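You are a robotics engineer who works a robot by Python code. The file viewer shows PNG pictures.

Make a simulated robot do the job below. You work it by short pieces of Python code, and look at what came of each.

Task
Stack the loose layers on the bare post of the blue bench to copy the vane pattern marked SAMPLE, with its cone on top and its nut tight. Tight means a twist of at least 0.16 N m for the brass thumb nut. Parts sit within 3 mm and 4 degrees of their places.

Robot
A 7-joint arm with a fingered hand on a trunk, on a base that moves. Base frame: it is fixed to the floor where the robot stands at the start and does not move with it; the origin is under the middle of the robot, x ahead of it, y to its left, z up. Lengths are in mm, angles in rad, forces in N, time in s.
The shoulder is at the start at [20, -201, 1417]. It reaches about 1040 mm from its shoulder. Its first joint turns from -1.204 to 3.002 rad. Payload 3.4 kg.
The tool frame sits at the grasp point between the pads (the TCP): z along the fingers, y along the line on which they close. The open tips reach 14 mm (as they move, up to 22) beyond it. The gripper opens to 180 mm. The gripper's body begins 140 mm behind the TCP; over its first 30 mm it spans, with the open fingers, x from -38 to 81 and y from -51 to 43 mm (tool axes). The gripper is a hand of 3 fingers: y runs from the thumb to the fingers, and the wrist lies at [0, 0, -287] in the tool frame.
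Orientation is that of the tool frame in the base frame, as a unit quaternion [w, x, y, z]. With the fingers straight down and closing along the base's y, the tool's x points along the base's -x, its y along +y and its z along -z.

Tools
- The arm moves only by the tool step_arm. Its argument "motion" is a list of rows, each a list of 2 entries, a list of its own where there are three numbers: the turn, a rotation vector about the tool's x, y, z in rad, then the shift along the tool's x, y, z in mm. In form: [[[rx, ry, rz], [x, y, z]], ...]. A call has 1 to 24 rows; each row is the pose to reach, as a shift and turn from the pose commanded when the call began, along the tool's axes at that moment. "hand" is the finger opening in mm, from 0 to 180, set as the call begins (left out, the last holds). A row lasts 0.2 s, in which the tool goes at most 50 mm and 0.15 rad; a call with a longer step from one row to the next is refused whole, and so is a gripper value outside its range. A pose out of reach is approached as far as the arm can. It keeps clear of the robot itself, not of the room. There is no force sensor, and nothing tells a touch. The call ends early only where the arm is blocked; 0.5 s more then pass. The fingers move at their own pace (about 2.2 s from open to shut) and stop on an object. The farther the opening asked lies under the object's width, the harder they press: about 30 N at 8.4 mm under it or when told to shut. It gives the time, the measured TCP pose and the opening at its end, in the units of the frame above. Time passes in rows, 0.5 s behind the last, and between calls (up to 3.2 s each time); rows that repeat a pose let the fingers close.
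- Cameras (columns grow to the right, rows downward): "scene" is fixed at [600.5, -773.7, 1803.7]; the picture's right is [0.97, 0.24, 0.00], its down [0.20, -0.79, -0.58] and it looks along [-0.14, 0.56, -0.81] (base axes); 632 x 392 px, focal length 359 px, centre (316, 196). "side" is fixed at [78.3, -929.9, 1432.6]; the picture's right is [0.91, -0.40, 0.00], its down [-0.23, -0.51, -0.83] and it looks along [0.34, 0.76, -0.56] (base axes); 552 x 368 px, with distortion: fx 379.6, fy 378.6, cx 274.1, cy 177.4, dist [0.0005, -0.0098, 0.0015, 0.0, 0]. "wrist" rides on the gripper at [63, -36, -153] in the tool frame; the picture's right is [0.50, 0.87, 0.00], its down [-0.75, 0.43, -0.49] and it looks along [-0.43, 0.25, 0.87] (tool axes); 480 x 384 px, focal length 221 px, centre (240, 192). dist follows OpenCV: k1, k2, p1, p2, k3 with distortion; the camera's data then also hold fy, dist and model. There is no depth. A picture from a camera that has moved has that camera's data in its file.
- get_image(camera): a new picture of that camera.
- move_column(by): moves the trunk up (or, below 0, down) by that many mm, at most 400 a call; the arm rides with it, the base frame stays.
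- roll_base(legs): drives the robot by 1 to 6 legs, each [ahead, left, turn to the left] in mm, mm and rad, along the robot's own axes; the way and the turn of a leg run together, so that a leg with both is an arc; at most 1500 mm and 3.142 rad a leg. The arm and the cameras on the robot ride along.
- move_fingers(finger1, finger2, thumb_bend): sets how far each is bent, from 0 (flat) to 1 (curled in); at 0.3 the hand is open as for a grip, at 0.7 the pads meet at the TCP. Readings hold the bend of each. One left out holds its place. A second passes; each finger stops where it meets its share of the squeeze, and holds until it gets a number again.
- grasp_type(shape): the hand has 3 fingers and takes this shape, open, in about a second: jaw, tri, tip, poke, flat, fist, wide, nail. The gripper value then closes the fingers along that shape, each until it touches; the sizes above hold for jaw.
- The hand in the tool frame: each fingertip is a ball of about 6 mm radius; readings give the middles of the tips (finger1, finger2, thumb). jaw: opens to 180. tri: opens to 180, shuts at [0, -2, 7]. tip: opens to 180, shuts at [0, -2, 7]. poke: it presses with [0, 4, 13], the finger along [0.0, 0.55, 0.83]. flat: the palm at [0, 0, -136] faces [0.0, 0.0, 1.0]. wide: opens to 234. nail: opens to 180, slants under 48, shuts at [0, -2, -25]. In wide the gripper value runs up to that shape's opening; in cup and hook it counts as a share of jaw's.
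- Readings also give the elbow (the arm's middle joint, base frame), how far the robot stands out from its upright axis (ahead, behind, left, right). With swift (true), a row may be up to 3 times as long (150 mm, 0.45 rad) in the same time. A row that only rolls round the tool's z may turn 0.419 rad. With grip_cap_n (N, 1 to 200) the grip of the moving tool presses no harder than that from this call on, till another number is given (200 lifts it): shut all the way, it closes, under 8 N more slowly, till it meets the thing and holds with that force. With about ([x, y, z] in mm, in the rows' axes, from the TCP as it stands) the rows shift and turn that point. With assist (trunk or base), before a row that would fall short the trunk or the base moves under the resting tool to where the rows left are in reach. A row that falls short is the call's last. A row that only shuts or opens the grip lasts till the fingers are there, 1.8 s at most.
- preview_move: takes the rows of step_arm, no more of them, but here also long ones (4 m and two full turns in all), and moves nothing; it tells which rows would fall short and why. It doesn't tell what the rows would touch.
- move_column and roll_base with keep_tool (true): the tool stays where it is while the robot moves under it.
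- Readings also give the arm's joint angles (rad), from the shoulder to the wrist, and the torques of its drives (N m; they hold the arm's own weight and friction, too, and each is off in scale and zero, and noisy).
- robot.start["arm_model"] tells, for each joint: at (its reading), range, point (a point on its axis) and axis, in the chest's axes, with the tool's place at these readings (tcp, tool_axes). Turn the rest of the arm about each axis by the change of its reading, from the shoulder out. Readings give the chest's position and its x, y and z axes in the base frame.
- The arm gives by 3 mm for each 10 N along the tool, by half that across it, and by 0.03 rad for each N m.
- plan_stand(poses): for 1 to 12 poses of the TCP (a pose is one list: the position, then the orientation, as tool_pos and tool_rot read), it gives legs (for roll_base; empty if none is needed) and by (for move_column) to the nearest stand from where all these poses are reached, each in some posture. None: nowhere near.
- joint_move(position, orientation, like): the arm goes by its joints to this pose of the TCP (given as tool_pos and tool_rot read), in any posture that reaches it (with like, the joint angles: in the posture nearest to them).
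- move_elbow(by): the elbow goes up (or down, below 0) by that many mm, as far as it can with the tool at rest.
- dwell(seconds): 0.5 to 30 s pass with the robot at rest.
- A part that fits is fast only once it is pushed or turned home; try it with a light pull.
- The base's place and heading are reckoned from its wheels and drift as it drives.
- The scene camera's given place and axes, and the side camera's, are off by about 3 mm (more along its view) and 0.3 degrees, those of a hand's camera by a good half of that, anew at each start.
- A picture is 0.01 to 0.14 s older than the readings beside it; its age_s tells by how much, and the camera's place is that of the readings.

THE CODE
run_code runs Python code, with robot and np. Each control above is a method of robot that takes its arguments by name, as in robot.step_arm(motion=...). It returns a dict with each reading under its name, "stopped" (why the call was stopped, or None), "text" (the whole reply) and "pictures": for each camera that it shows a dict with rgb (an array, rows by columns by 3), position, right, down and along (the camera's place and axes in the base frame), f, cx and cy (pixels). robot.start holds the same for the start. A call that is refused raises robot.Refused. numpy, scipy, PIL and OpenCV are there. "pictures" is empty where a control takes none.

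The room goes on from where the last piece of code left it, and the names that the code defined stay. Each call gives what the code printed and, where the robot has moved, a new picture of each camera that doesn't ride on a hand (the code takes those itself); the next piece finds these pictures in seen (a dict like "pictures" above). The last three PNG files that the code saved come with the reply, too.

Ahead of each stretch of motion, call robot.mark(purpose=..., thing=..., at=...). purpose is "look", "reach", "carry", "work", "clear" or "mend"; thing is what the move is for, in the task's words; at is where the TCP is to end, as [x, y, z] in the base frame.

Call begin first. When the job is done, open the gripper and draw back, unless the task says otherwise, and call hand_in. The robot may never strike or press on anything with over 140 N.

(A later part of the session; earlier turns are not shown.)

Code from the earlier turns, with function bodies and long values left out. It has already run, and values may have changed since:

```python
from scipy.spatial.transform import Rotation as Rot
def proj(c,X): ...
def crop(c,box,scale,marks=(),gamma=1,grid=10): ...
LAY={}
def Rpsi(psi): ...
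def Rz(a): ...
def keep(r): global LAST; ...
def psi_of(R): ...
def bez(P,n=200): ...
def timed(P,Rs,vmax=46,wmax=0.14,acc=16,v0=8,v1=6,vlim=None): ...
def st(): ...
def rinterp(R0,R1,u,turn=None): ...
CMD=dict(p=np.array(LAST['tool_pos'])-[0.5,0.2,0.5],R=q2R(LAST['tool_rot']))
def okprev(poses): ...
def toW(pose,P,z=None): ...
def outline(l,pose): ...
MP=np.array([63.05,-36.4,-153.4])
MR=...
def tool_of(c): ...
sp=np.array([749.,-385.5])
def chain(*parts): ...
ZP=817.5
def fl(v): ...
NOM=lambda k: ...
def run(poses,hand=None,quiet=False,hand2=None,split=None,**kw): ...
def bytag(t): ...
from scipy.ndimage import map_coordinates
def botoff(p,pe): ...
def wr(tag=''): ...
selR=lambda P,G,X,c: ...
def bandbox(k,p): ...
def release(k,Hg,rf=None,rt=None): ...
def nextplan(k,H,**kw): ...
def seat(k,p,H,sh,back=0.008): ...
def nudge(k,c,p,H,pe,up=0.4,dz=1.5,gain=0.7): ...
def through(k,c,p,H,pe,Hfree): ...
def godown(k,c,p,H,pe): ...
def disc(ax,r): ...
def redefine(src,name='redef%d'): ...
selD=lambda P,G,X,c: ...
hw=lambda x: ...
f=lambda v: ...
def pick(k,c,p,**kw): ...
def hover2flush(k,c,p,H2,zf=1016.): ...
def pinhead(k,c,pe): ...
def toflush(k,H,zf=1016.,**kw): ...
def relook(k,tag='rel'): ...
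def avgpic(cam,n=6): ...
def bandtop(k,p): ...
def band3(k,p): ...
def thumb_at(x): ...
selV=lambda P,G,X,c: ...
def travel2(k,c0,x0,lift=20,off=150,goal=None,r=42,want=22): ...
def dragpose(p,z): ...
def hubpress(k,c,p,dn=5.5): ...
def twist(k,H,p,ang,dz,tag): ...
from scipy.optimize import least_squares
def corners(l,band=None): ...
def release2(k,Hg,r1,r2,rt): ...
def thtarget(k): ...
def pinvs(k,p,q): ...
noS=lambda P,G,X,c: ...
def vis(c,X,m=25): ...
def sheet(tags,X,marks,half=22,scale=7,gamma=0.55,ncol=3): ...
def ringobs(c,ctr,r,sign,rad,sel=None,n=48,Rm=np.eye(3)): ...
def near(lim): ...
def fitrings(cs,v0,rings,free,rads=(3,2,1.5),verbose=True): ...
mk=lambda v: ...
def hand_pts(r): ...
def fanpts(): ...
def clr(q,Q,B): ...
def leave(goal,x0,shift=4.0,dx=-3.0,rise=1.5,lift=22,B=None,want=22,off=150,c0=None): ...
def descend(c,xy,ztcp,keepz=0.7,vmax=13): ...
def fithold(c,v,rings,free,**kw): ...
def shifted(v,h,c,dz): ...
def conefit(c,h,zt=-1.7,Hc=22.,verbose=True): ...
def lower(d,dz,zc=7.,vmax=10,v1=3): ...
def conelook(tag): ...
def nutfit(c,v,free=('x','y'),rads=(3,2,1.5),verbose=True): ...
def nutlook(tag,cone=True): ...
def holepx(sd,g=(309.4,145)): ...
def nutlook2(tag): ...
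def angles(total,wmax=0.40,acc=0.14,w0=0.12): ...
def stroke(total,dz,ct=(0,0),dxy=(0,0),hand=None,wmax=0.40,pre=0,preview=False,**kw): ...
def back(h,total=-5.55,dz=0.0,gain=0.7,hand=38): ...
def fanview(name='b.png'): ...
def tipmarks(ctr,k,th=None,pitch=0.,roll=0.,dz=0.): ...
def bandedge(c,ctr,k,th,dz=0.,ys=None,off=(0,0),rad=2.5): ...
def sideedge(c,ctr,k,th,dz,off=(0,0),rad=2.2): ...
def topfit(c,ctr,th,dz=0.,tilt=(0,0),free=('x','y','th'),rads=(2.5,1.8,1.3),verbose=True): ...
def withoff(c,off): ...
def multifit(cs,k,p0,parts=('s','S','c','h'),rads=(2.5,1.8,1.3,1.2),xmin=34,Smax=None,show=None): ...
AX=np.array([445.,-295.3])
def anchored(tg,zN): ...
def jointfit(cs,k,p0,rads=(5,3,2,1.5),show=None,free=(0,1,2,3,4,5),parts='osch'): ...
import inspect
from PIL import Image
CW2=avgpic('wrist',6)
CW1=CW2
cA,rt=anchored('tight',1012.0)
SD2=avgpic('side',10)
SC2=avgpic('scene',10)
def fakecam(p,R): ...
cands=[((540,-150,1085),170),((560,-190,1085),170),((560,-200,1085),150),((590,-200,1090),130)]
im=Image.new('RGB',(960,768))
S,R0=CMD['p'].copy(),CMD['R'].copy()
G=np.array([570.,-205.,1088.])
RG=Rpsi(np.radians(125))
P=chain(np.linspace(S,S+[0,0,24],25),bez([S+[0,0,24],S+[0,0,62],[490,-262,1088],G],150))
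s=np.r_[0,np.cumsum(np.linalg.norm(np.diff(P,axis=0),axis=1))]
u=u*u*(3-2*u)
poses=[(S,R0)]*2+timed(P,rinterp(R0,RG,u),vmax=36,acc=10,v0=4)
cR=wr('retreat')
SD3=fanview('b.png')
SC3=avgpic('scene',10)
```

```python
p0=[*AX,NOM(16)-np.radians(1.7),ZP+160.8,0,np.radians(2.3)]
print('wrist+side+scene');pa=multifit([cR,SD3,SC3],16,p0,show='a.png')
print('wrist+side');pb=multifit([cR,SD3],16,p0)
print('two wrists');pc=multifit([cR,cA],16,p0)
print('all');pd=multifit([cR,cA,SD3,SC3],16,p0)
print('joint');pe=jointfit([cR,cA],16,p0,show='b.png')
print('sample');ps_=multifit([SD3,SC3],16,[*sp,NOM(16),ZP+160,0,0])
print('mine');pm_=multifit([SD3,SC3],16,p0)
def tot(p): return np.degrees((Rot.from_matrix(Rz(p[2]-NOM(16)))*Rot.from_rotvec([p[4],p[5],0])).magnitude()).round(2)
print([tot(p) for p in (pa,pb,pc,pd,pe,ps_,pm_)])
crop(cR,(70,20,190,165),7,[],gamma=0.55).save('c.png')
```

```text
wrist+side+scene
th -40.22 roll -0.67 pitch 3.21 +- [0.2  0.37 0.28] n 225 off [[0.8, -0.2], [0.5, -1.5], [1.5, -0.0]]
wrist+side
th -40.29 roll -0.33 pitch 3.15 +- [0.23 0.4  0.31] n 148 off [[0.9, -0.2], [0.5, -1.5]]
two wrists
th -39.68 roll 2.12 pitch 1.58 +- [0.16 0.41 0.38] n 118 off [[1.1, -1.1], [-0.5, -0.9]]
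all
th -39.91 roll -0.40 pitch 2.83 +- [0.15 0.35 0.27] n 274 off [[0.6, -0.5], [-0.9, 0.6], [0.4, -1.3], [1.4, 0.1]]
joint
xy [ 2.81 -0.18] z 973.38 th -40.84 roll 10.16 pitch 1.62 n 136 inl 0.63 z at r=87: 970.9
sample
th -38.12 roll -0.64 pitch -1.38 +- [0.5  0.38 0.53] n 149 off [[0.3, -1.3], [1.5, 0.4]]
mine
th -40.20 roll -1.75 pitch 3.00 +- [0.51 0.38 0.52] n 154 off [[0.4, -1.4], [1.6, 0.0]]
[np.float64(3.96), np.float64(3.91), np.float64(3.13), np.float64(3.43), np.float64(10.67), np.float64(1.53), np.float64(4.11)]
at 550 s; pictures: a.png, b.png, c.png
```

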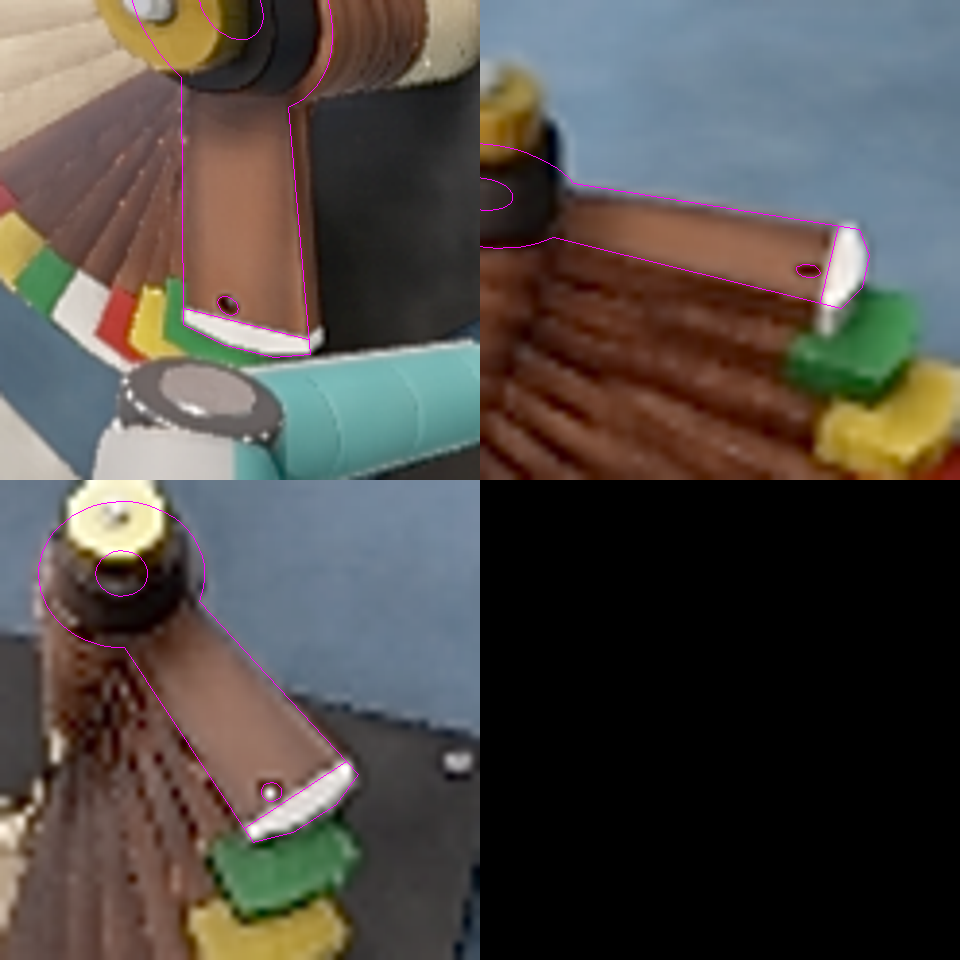

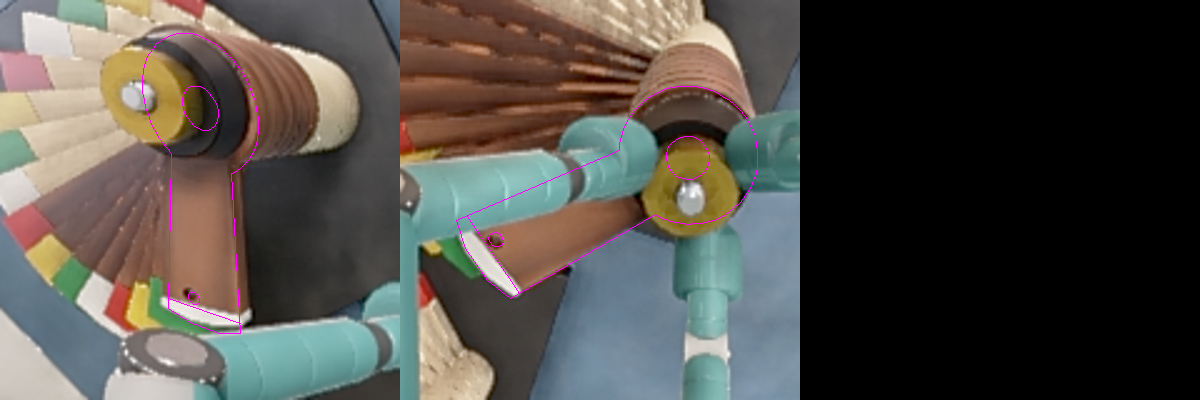

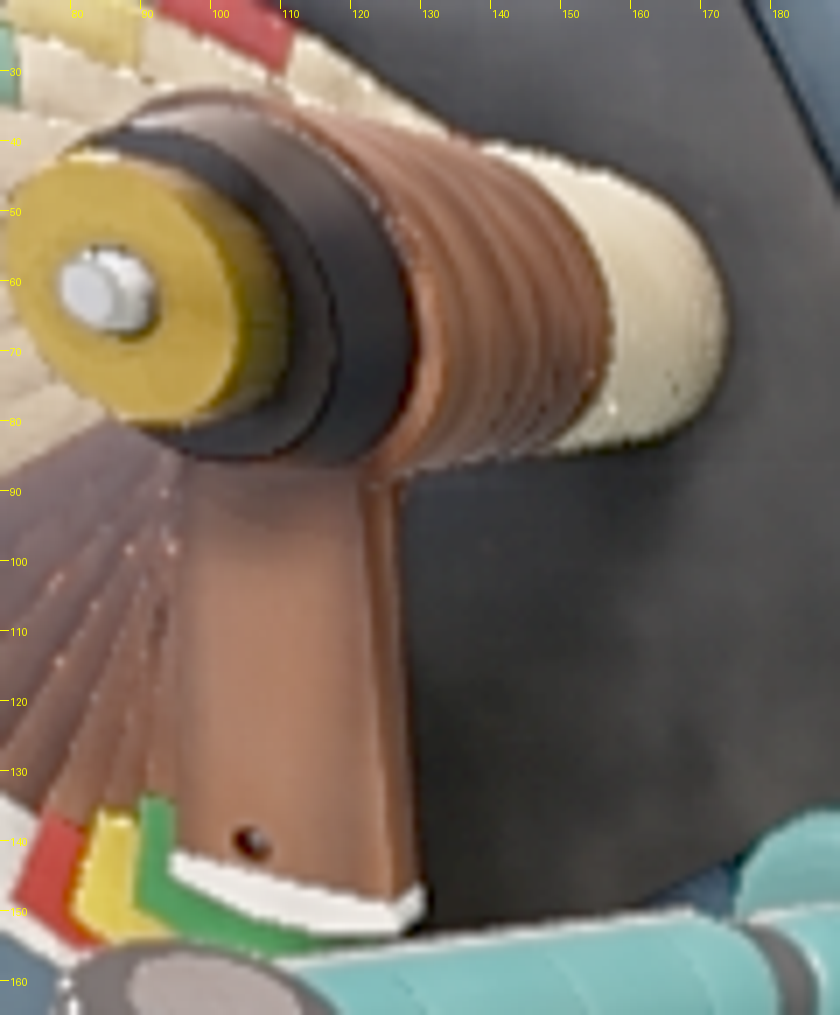

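```python
S,R0=CMD['p'].copy(),CMD['R'].copy()
G=np.array([444.3,-295.4,1015.4]);RG=Rpsi(np.radians(42))
P=chain(bez([S,[490,-262,1088],G+[0,0,66],G+[0,0,28]],150),np.linspace(G+[0,0,28],G,29))
s=np.r_[0,np.cumsum(np.linalg.norm(np.diff(P,axis=0),axis=1))];u=np.clip(s/(s[-1]-30),0,1);u=u*u*(3-2*u)
vl=np.where(s>s[-1]-30,9,40.)
poses=timed(P,rinterp(R0,RG,u),vmax=40,acc=10,v1=3,vlim=vl)
print(len(poses),[np.round(p[0]).tolist() for p in poses])
robot.mark(purpose='mend',thing='brass thumb nut',at=fl(G))
run(poses)
c,v,h=nutlook2('mend0')
```

```text
17 [[560.0, -212.0, 1088.0], [548.0, -221.0, 1088.0], [536.0, -229.0, 1087.0], [525.0, -237.0, 1087.0], [516.0, -244.0, 1086.0], [507.0, -250.0, 1085.0], [498.0, -257.0, 1084.0], [489.0, -263.0, 1083.0], [480.0, -270.0, 1081.0], [470.0, -277.0, 1078.0], [460.0, -284.0, 1072.0], [451.0, -291.0, 1064.0], [445.0, -295.0, 1050.0], [444.0, -295.0, 1040.0], [444.0, -295.0, 1031.0], [444.0, -295.0, 1022.0], [444.0, -295.0, 1015.0]]
t 554.8 pos [ 445.1 -295.2 1015.1] err [ 0.8  0.2 -0.3] psi 42.2 roterr(deg) [-0.21 -0.08  0.2 ] w 45.8
   tips [[24.1, 13.9, 7.4], [-25.0, 14.8, 6.9], [-0.4, -27.9, 6.6]] q [1.365, 2.087, -1.637, 2.429, 1.438, -1.333, 1.522] tq [-1.54, 4.23, 8.89, -0.28, -0.8, -0.03, 0.04]
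mend0 z 1012.5 h [-0.53  0.17  2.5 ] rt 14.42 stud px - nut px [-0.86  1.85] err [ 0.72 -0.22 -0.41] tq [-1.54, 4.23, 8.89, -0.28, -0.8, -0.03, 0.04] w 45.8 J7 1.522
at 555 s; pictures: scene, side, a.png, c.png
```

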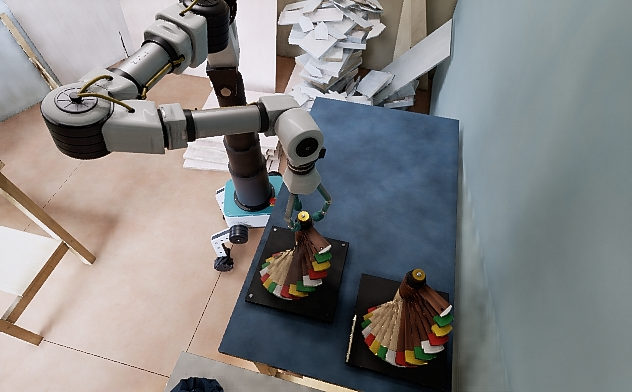

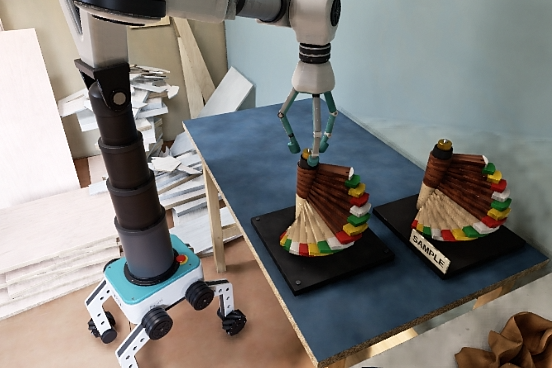

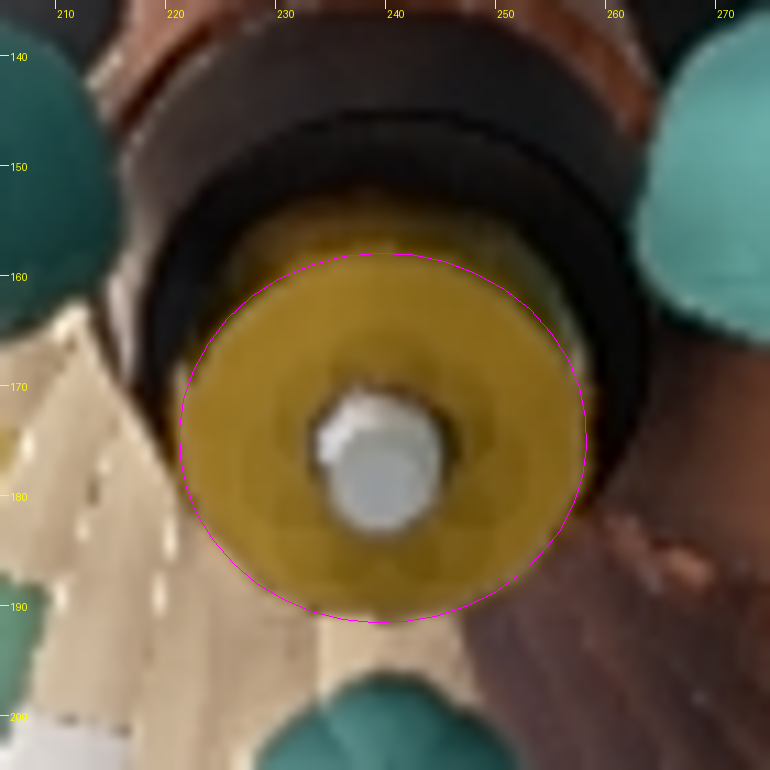

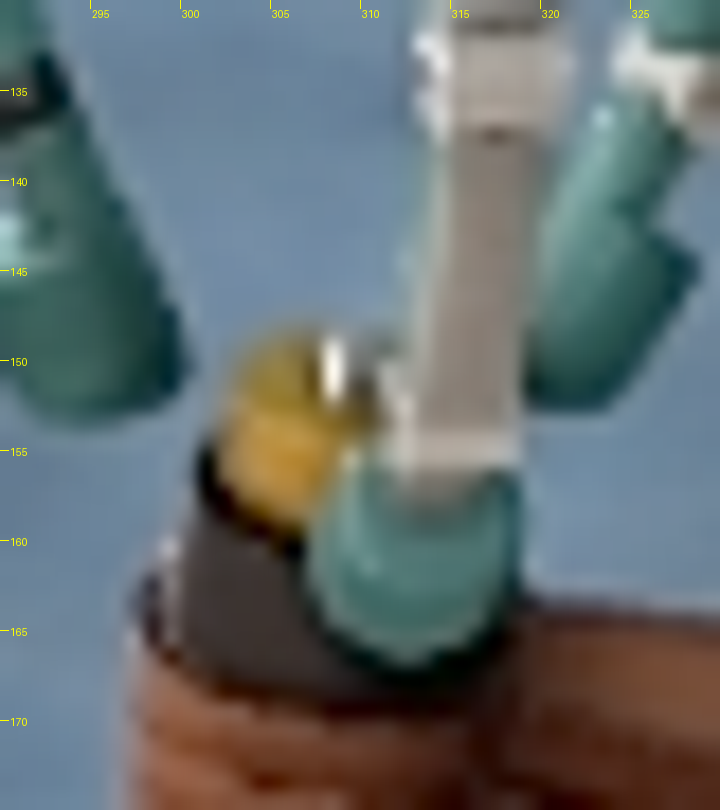

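```python
cM0=dict(c)
d=0.7*(CMD['R']@np.r_[h[:2]-[0.2,0.2],0])[:2]
robot.mark(purpose='mend',thing='brass thumb nut',at=fl(CMD['p']))
stroke(-0.42,-0.05,dxy=d,hand=22,pre=3,wmax=0.2,grip_cap_n=27)
st()
_=fanview('b.png')
```

```text
t 557.3 pos [ 444.7 -293.1 1013.8] err [ 0.8   2.63 -1.65] psi 65.35 roterr(deg) [-0.06  0.1  -0.72] w 28.4
   tips [[11.9, 13.1, 5.9], [-19.3, 3.3, 6.0], [0.1, -15.7, 4.0]] q [1.349, 2.084, -1.63, 2.426, 1.442, -1.325, 1.114] tq [-0.39, 4.72, 9.31, -1.22, -1.82, -0.25, -0.38]
tip shifts px [[-0.31, 0.14], [-0.63, -0.0], [-0.11, -0.07], [0.0, -0.0]]
at 557 s; pictures: scene, side, b.png
```

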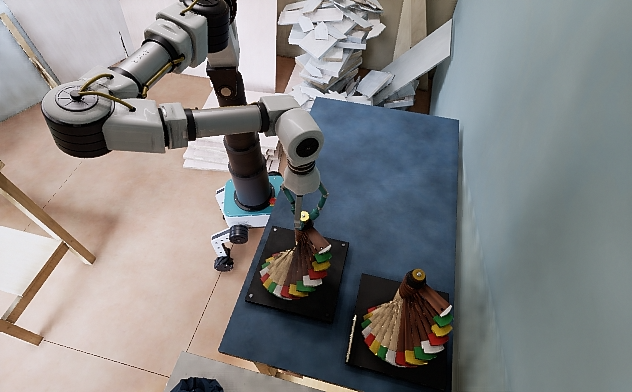

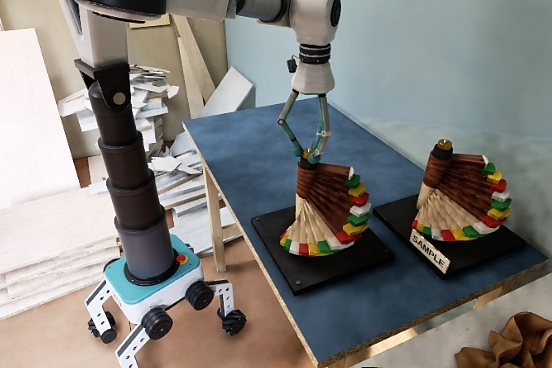

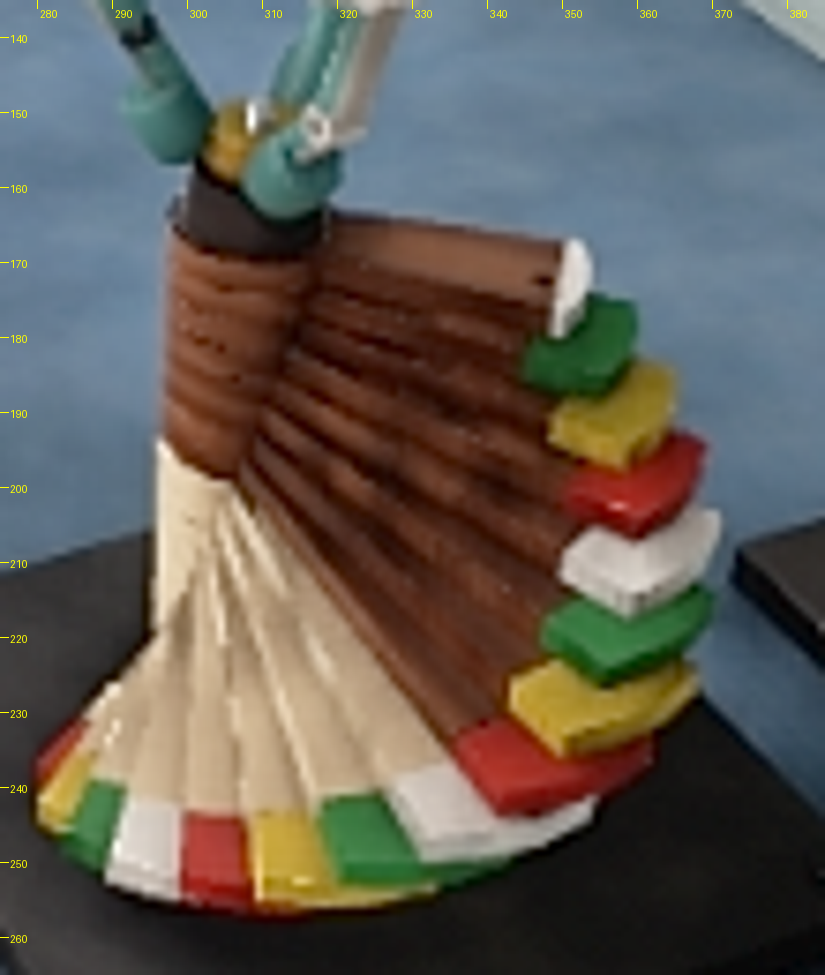

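```python
tot_=-np.radians(262-np.degrees(psi_of(CMD['R']))%360)
print(tot_)
stroke(tot_,-0.55,wmax=0.36)
st()
c,v,h=nutlook2('mend1')
_=fanview('b.png')
```

```text
-3.4197243543875246
t 560.4 pos [ 445.6 -296.5 1014.6] err [ 1.7  -0.77 -1.4 ] psi -98.11 roterr(deg) [-0.5  -0.13 -0.11] w 22.0
   tips [[16.8, 5.4, 7.9], [-17.4, 9.5, 8.3], [0.1, -17.8, 7.0]] q [1.218, 2.089, -1.536, 2.433, 1.461, -1.264, -2.306] tq [-2.12, 5.73, 7.29, 1.01, -0.06, 0.13, -0.08]
mend1 z 1012.6 h [-0.57  0.82  2.49] rt 14.42 stud px - nut px [0.72 2.04] err [ 1.37  0.38 -0.91] tq [-2.12, 5.73, 7.29, 1.01, -0.06, 0.13, -0.08] w 22.0 J7 -2.306
tip shifts px [[-0.05, 0.05], [-0.47, 0.02], [-0.2, -0.11], [-0.0, 0.01]]
at 560 s; pictures: scene, side, a.png, c.png, b.png
```

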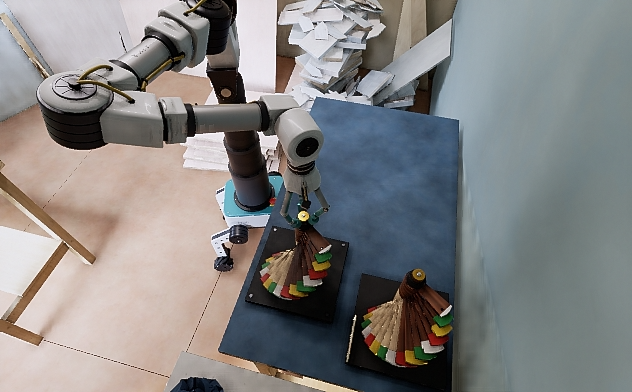

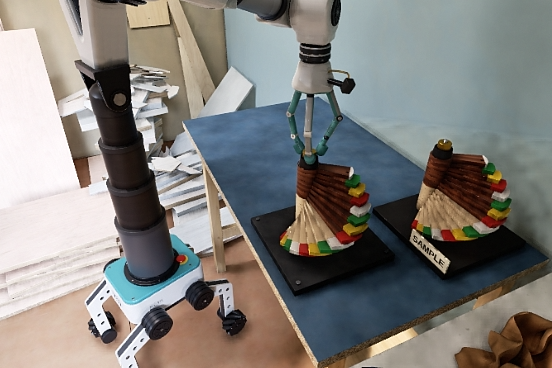

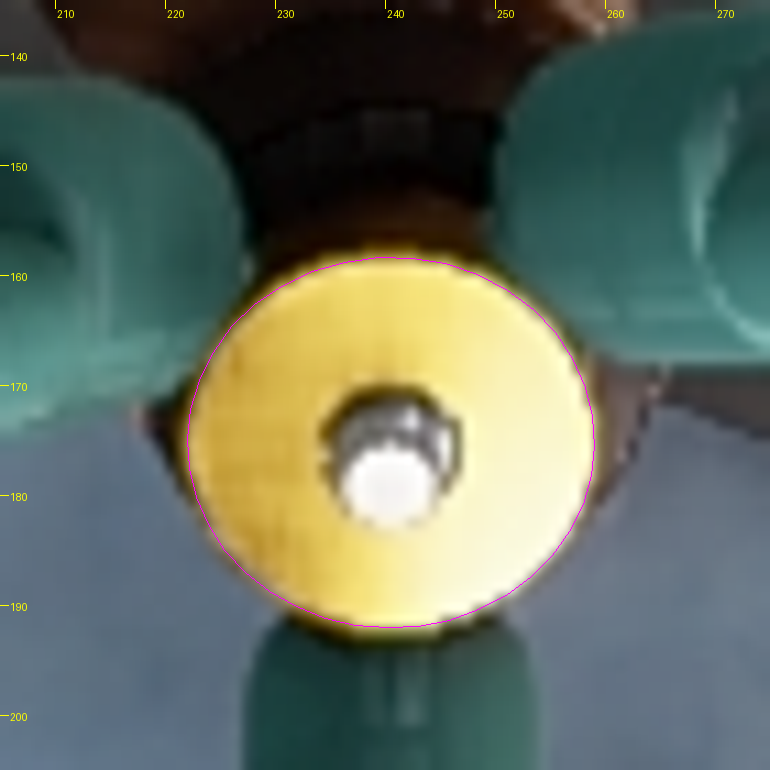

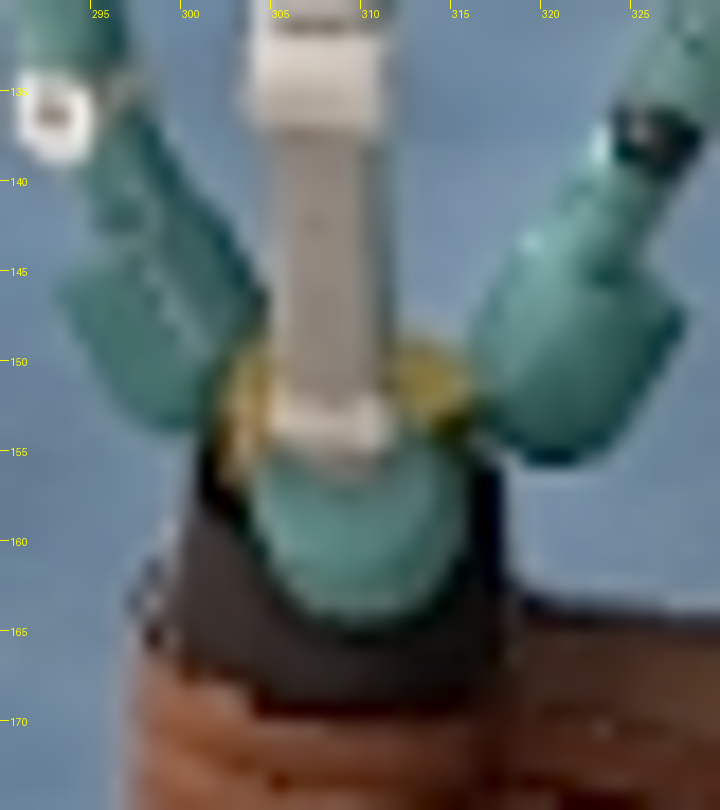

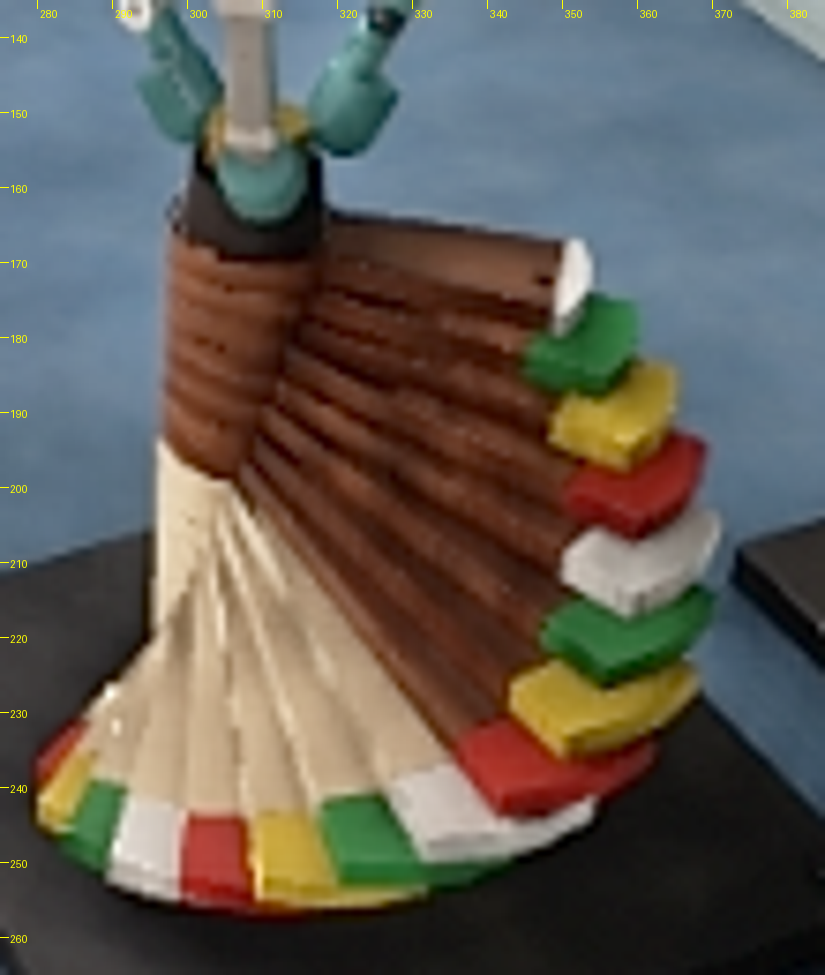

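```python
cM1=dict(c)
Image.fromarray(cM1['rgb']).resize((960,768),Image.LANCZOS).save('a.png')
p0=[*AX,NOM(16)-np.radians(1.9),ZP+160.8,0,np.radians(2.8)]
SD4=avgpic('side',10)
pa=multifit([cM1,SD4],16,p0,show='b.png')
pb=multifit([cM1,cM0,cR],16,p0,show='c.png')
pb=multifit([cM1,cM0,cR,cA,SD4],16,p0)
for tg in ('seat16','rel16'):
    t_,R_=tool_of(bytag(tg));print(tg,t_,np.degrees(psi_of(R_)),np.degrees(np.arccos(-R_[2,2])))
```

```text
th -39.36 roll -1.21 pitch 2.97 +- [0.13 0.39 0.3 ] n 154 off [[0.4, 0.3], [0.4, -1.4]]
th -39.72 roll 2.19 pitch 1.78 +- [0.09 0.33 0.23] n 195 off [[0.9, 0.5], [-1.0, 1.0], [1.0, -1.0]]
th -39.64 roll 0.49 pitch 2.26 +- [0.09 0.33 0.21] n 320 off [[0.6, 0.5], [-0.6, 1.3], [0.7, -0.8], [-0.9, -0.2], [0.4, -1.1]]
seat16 [ 494.3  -336.22  982.15] 143.47899757796358 3.9013490589677358
rel16 [ 494.15 -335.78  981.85] 143.58316329859548 3.9587128513391545
at 560 s; pictures: a.png, b.png, c.png
```

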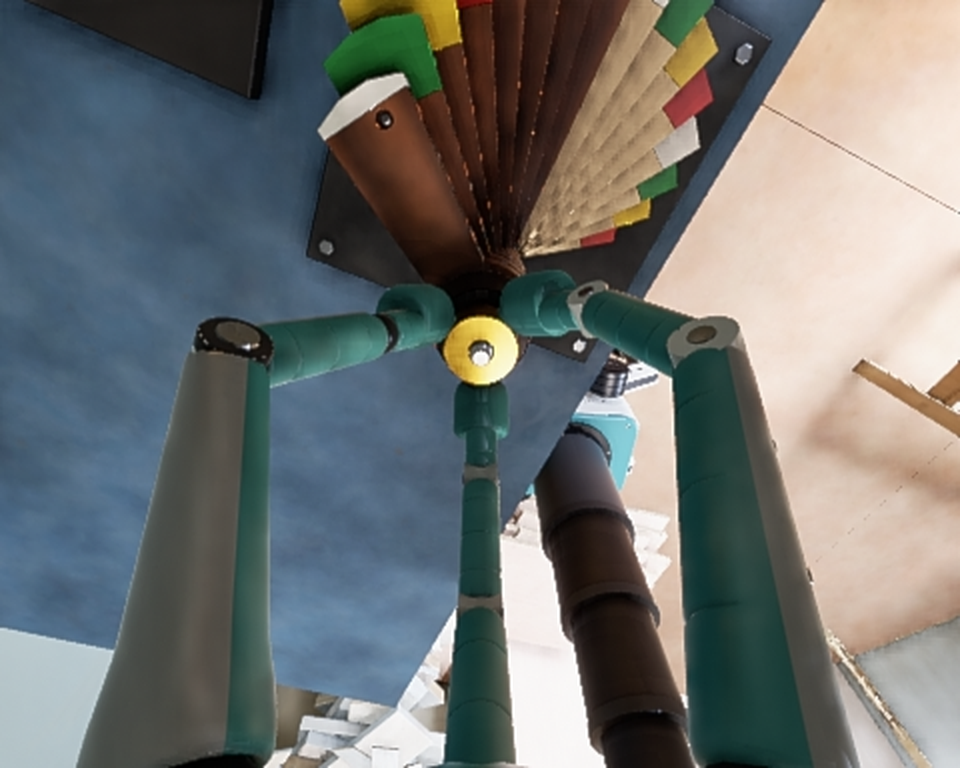

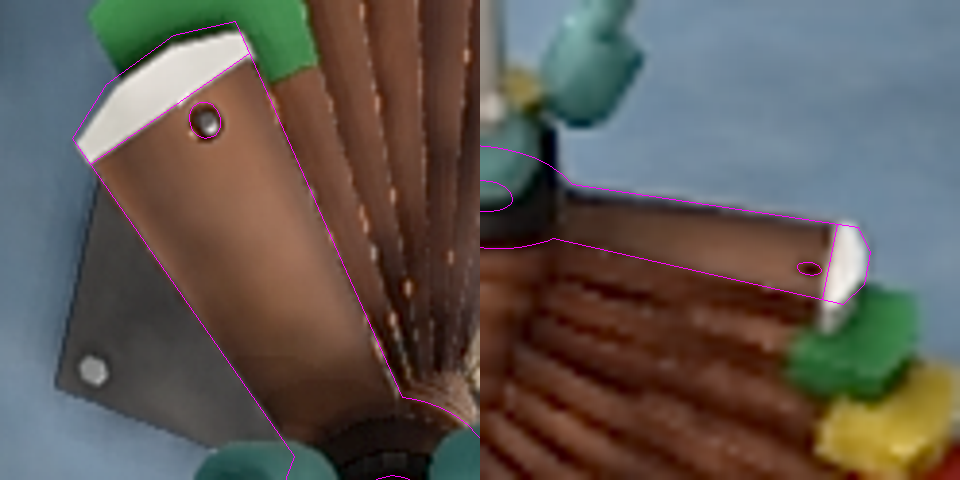

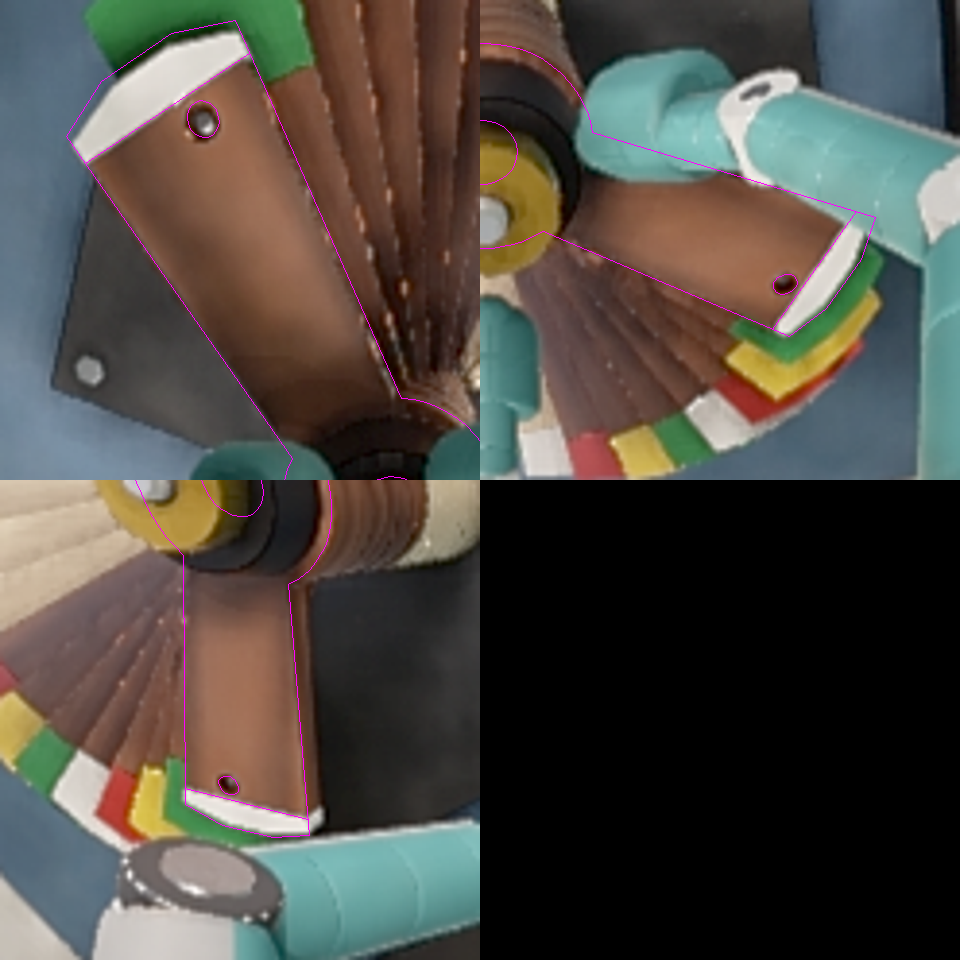

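```python
S,R0=CMD['p'].copy(),CMD['R'].copy()
th=np.radians(-39.5);uL=np.array([np.cos(th),np.sin(th)]);nL=np.array([-uL[1],uL[0]])
RG=Rpsi(np.radians(262))
tip=AX+80*uL-(18.3+6.2+4.0)*nL
f1=RG@np.array([42.2*np.cos(np.pi/6),42.2*0.5,7])
G=np.r_[tip-f1[:2]+[-0.6,0.0],982.2]
print(G,f1)
P=chain(np.linspace(S,S+[0,0,6],7),bez([S+[0,0,6],S+[0,0,30],np.r_[G[:2],1046],G+[0,0,18]],150),np.linspace(G+[0,0,18],G,19))
s=np.r_[0,np.cumsum(np.linalg.norm(np.diff(P,axis=0),axis=1))]
vl=np.where(s>s[-1]-16,8,26.)
poses=[(S,R0)]+timed(P,rinterp(R0,RG,s/s[-1]),vmax=26,acc=8,v0=3,v1=3,vlim=vl)
B=hand_pts(42.2)
for q,Q in poses:
    X=q+B[:,:3]@Q.T;rho=np.hypot(*(X[:,:2]-AX).T)
    dn=np.hypot(np.maximum(rho-15,0),np.maximum(X[:,2]-1013.5,0))-B[:,3];dc=np.hypot(np.maximum(rho-24,0),np.maximum(X[:,2]-1000,0))-B[:,3]
    print(q.round(),'nut %.0f cone %.0f'%(dn.min(),dc.min()))
print(okprev(poses))
```

```text
[ 513.98 -334.92  982.2 ] [-25.98 -33.25  -7.  ]
[ 444. -296. 1016.] nut 20 cone 13
[ 444. -296. 1023.] nut 20 cone 17
[ 451. -300. 1033.] nut 19 cone 23
[ 469. -310. 1038.] nut 15 cone 24
[ 490. -321. 1034.] nut 14 cone 21
[ 507. -331. 1022.] nut 19 cone 16
[ 514. -335. 1006.] nut 22 cone 15
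[ 514. -335.  996.] nut 22 cone 13
[ 514. -335.  988.] nut 22 cone 13
[ 514. -335.  982.] nut 22 cone 13
True
at 560 s; pictures: scene, side
```

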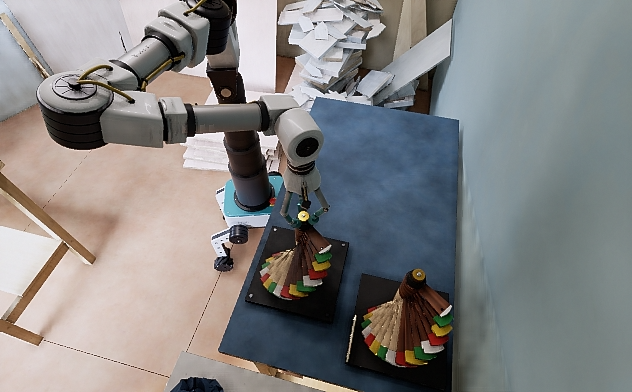

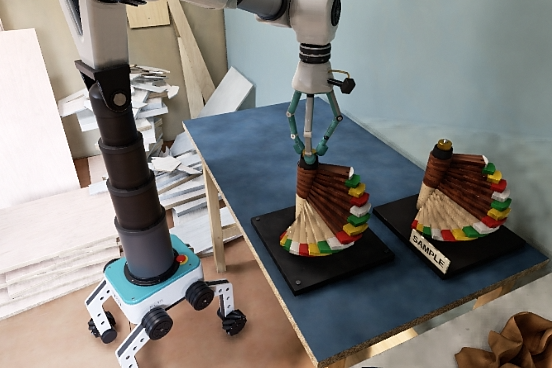

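```python
robot.mark(purpose='mend',thing='top layer of the vane',at=fl(G))
run(poses,hand=72)
cP0=wr('push0');cP0['rgb']=avgpic('wrist',6)['rgb']
t_,R_=tool_of(cP0);tips=t_+np.array(LAST['fingertips'])@R_.T
pp=multifit([cP0],16,[*AX,np.radians(-39.5),ZP+160.8,0,np.radians(2.4)],parts=('s','c','h'),xmin=45)
print(t_,tips,[( (x[:2]-AX)@uL,(x[:2]-AX)@nL) for x in tips])
crop(cP0,(150,100,330,260),5.3,outline(LAY[16],[*AX,np.radians(-39.5),ZP+160.8,0,np.radians(2.4)])+[x for x in tips],gamma=0.7).save('a.png')
SD5=fanview('b.png')
```

```text
t 564.1 pos [ 515.3 -334.3  981.3] err [ 1.32  0.62 -0.9 ] psi -98.19 roterr(deg) [-0.16  0.01 -0.19] w 71.0
   tips [[36.3, 20.9, 8.2], [-36.5, 20.7, 7.6], [0.2, -41.8, 6.9]] q [1.215, 1.916, -1.583, 2.154, 1.466, -1.216, -2.412] tq [1.91, 7.52, 9.06, -0.13, -0.95, 0.09, 0.0]
th -39.18 roll -1.64 pitch 2.72 +- [0.16 0.99 0.75] n 48 off [[1.0, 0.7]]
[ 515.2  -334.53  981.21] [[ 489.39 -367.54  973.13]
 [ 499.85 -295.5   973.49]
 [ 556.55 -340.64  974.32]] [(np.float64(80.20285760279808), np.float64(-27.509490486793286)), (np.float64(42.45216376026433), np.float64(34.73997766415841)), (np.float64(114.91891851416571), np.float64(35.96942714782248))]
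tip shifts px [[-0.18, 0.25], [-0.41, -0.03], [-0.3, -0.21], [-0.02, -0.01]]
at 564 s; pictures: scene, side, a.png, b.png
```

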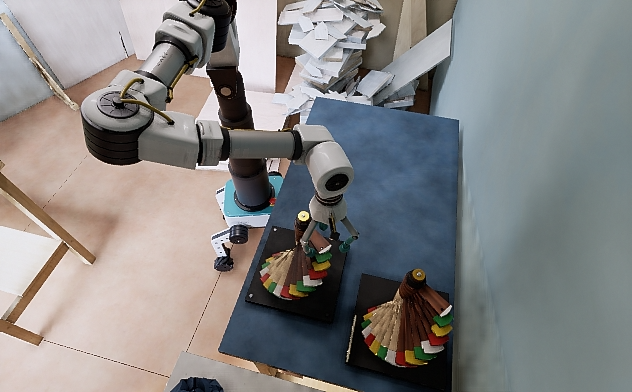

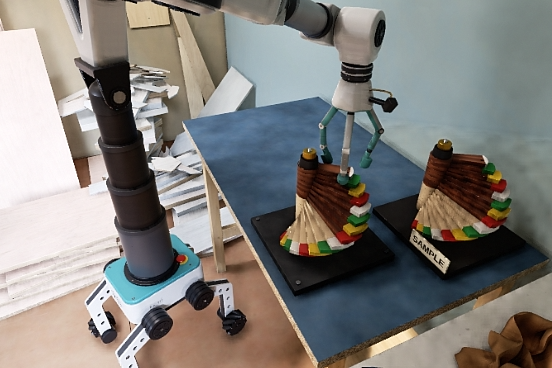

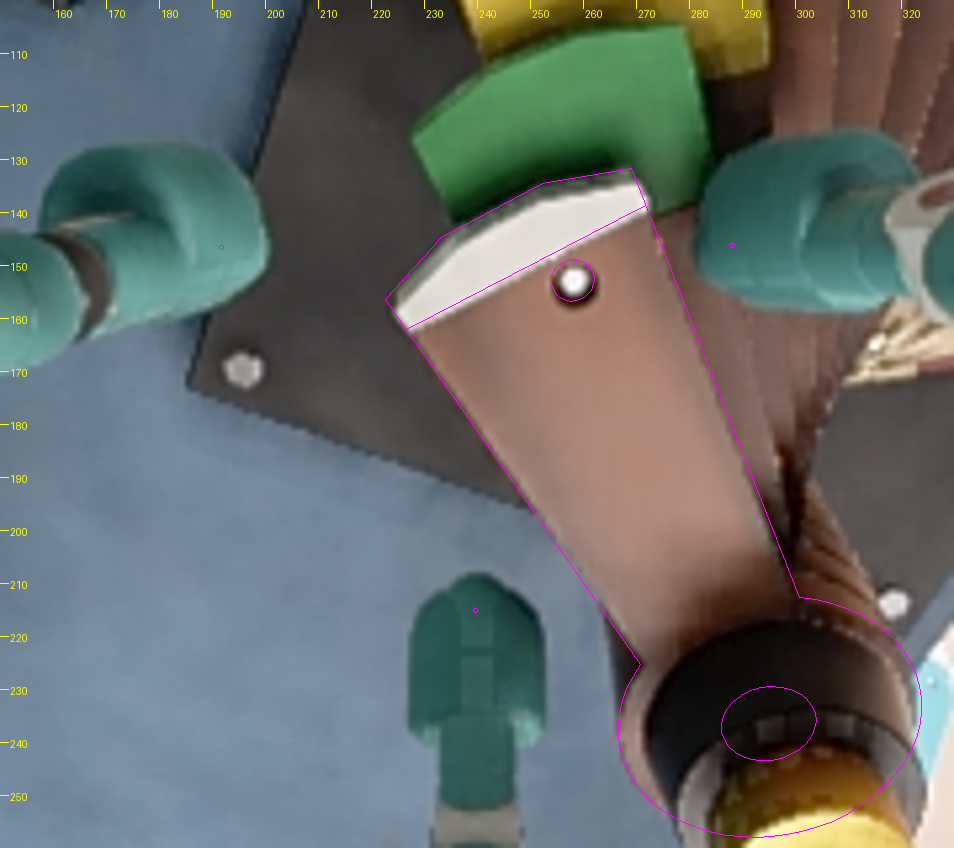

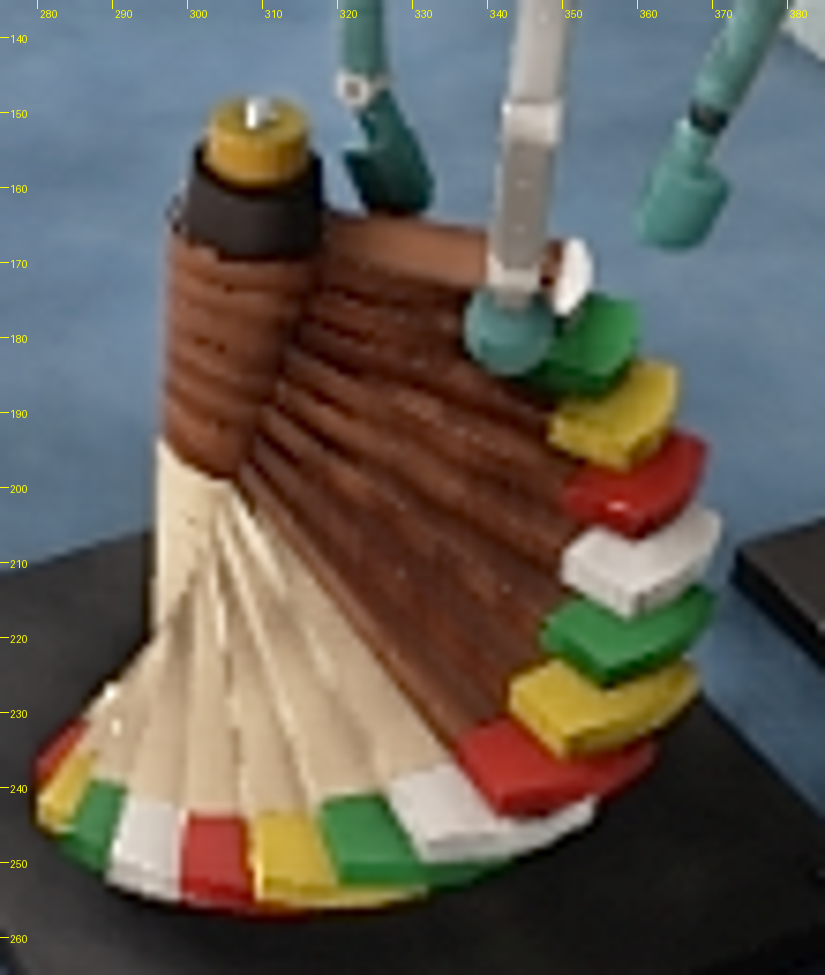

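```python
S,R0=CMD['p'].copy(),CMD['R'].copy()
dirp=np.array([np.cos(np.radians(51)),np.sin(np.radians(51)),0])
robot.mark(purpose='mend',thing='top layer of the vane',at=fl(S+7*dirp))
run([(S+d*dirp+[0,0,0.3*min(1,d/3)],R0) for d in (2.0,4.0,5.3,6.3,7.0)])
def toplook(tag):
    c_=wr(tag);c_['rgb']=avgpic('wrist',6)['rgb']
    p_=multifit([c_],16,[*AX,np.radians(-38.3),ZP+160.8,0,np.radians(2.4)],parts=('s','c','h'),xmin=45)
    crop(c_,(150,100,330,260),5.3,outline(LAY[16],[*AX,NOM(16),ZP+160.8,0,np.radians(2.4)]),gamma=0.7).save('a.png')
    return c_,p_
cP1,p1=toplook('push1')
SD6=fanview('b.png')
def patchshift(A,B,box):
    A=A['rgb'][box[1]-6:box[3]+6,box[0]-6:box[2]+6].astype(np.float32);B=B['rgb'][box[1]-6:box[3]+6,box[0]-6:box[2]+6].astype(np.float32)
    Y,X=np.mgrid[6:A.shape[0]-6,6:A.shape[1]-6]
    def f(d): return np.concatenate([(map_coordinates(B[...,j],[Y+d[1],X+d[0]],order=1,mode='nearest')*d[2]-A[Y,X,j]).ravel() for j in range(3)])
    return min((least_squares(f,[x0,y0,1.],loss='soft_l1',f_scale=10) for x0,y0 in ((0.01,0.01),(0.5,-0.8))),key=lambda r:r.cost).x[:2].round(2)
TB={16:(349,165,357,175),15:(353,174,362,184),14:(357,183,367,193),13:(360,193,371,202),12:(361,203,373,212),11:(360,213,372,222),9:(350,234,364,243),6:(310,244,325,258)}
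for k,b in TB.items():
    X0=toW([*AX,NOM(k),ZP+10*k,0,0],np.array([[LAY[k]['L']-8,0]]));X1=toW([*AX,NOM(k)+np.radians(1),ZP+10*k,0,0],np.array([[LAY[k]['L']-8,0]]))
    print(k,patchshift(SD5,SD6,b),'per deg',(proj(SD5,X1)-proj(SD5,X0))[0].round(2))
```

```text
t 565.8 pos [ 518.8 -328.5  981.7] err [ 0.41  0.98 -0.8 ] psi -98.19 roterr(deg) [-0.16  0.01 -0.19] w 71.4
   tips [[37.0, 20.4, 7.3], [-36.5, 20.7, 7.6], [0.2, -41.8, 6.9]] q [1.215, 1.904, -1.578, 2.159, 1.463, -1.222, -2.395] tq [3.17, 7.69, 9.67, 0.14, -0.8, 0.08, 0.0]
th -37.63 roll -1.76 pitch 2.49 +- [0.14 1.05 0.74] n 48 off [[1.4, 1.4]]
tip shifts px [[0.05, -0.19], [-0.4, -0.02], [-0.2, -0.09], [0.0, -0.05]]
16 [ 0.   -0.46] per deg [ 0.05 -0.39]
15 [ 0.36 -0.68] per deg [ 0.16 -0.45]
14 [ 0.   -0.38] per deg [ 0.29 -0.51]
13 [ 0.01 -0.16] per deg [ 0.46 -0.56]
12 [ 0.   -0.01] per deg [ 0.64 -0.58]
11 [0.   0.01] per deg [ 0.84 -0.57]
9 [ 0.13 -0.03] per deg [ 1.21 -0.47]
6 [0.01 0.01] per deg [ 1.38 -0.11]
at 566 s; pictures: scene, side, a.png, b.png
```

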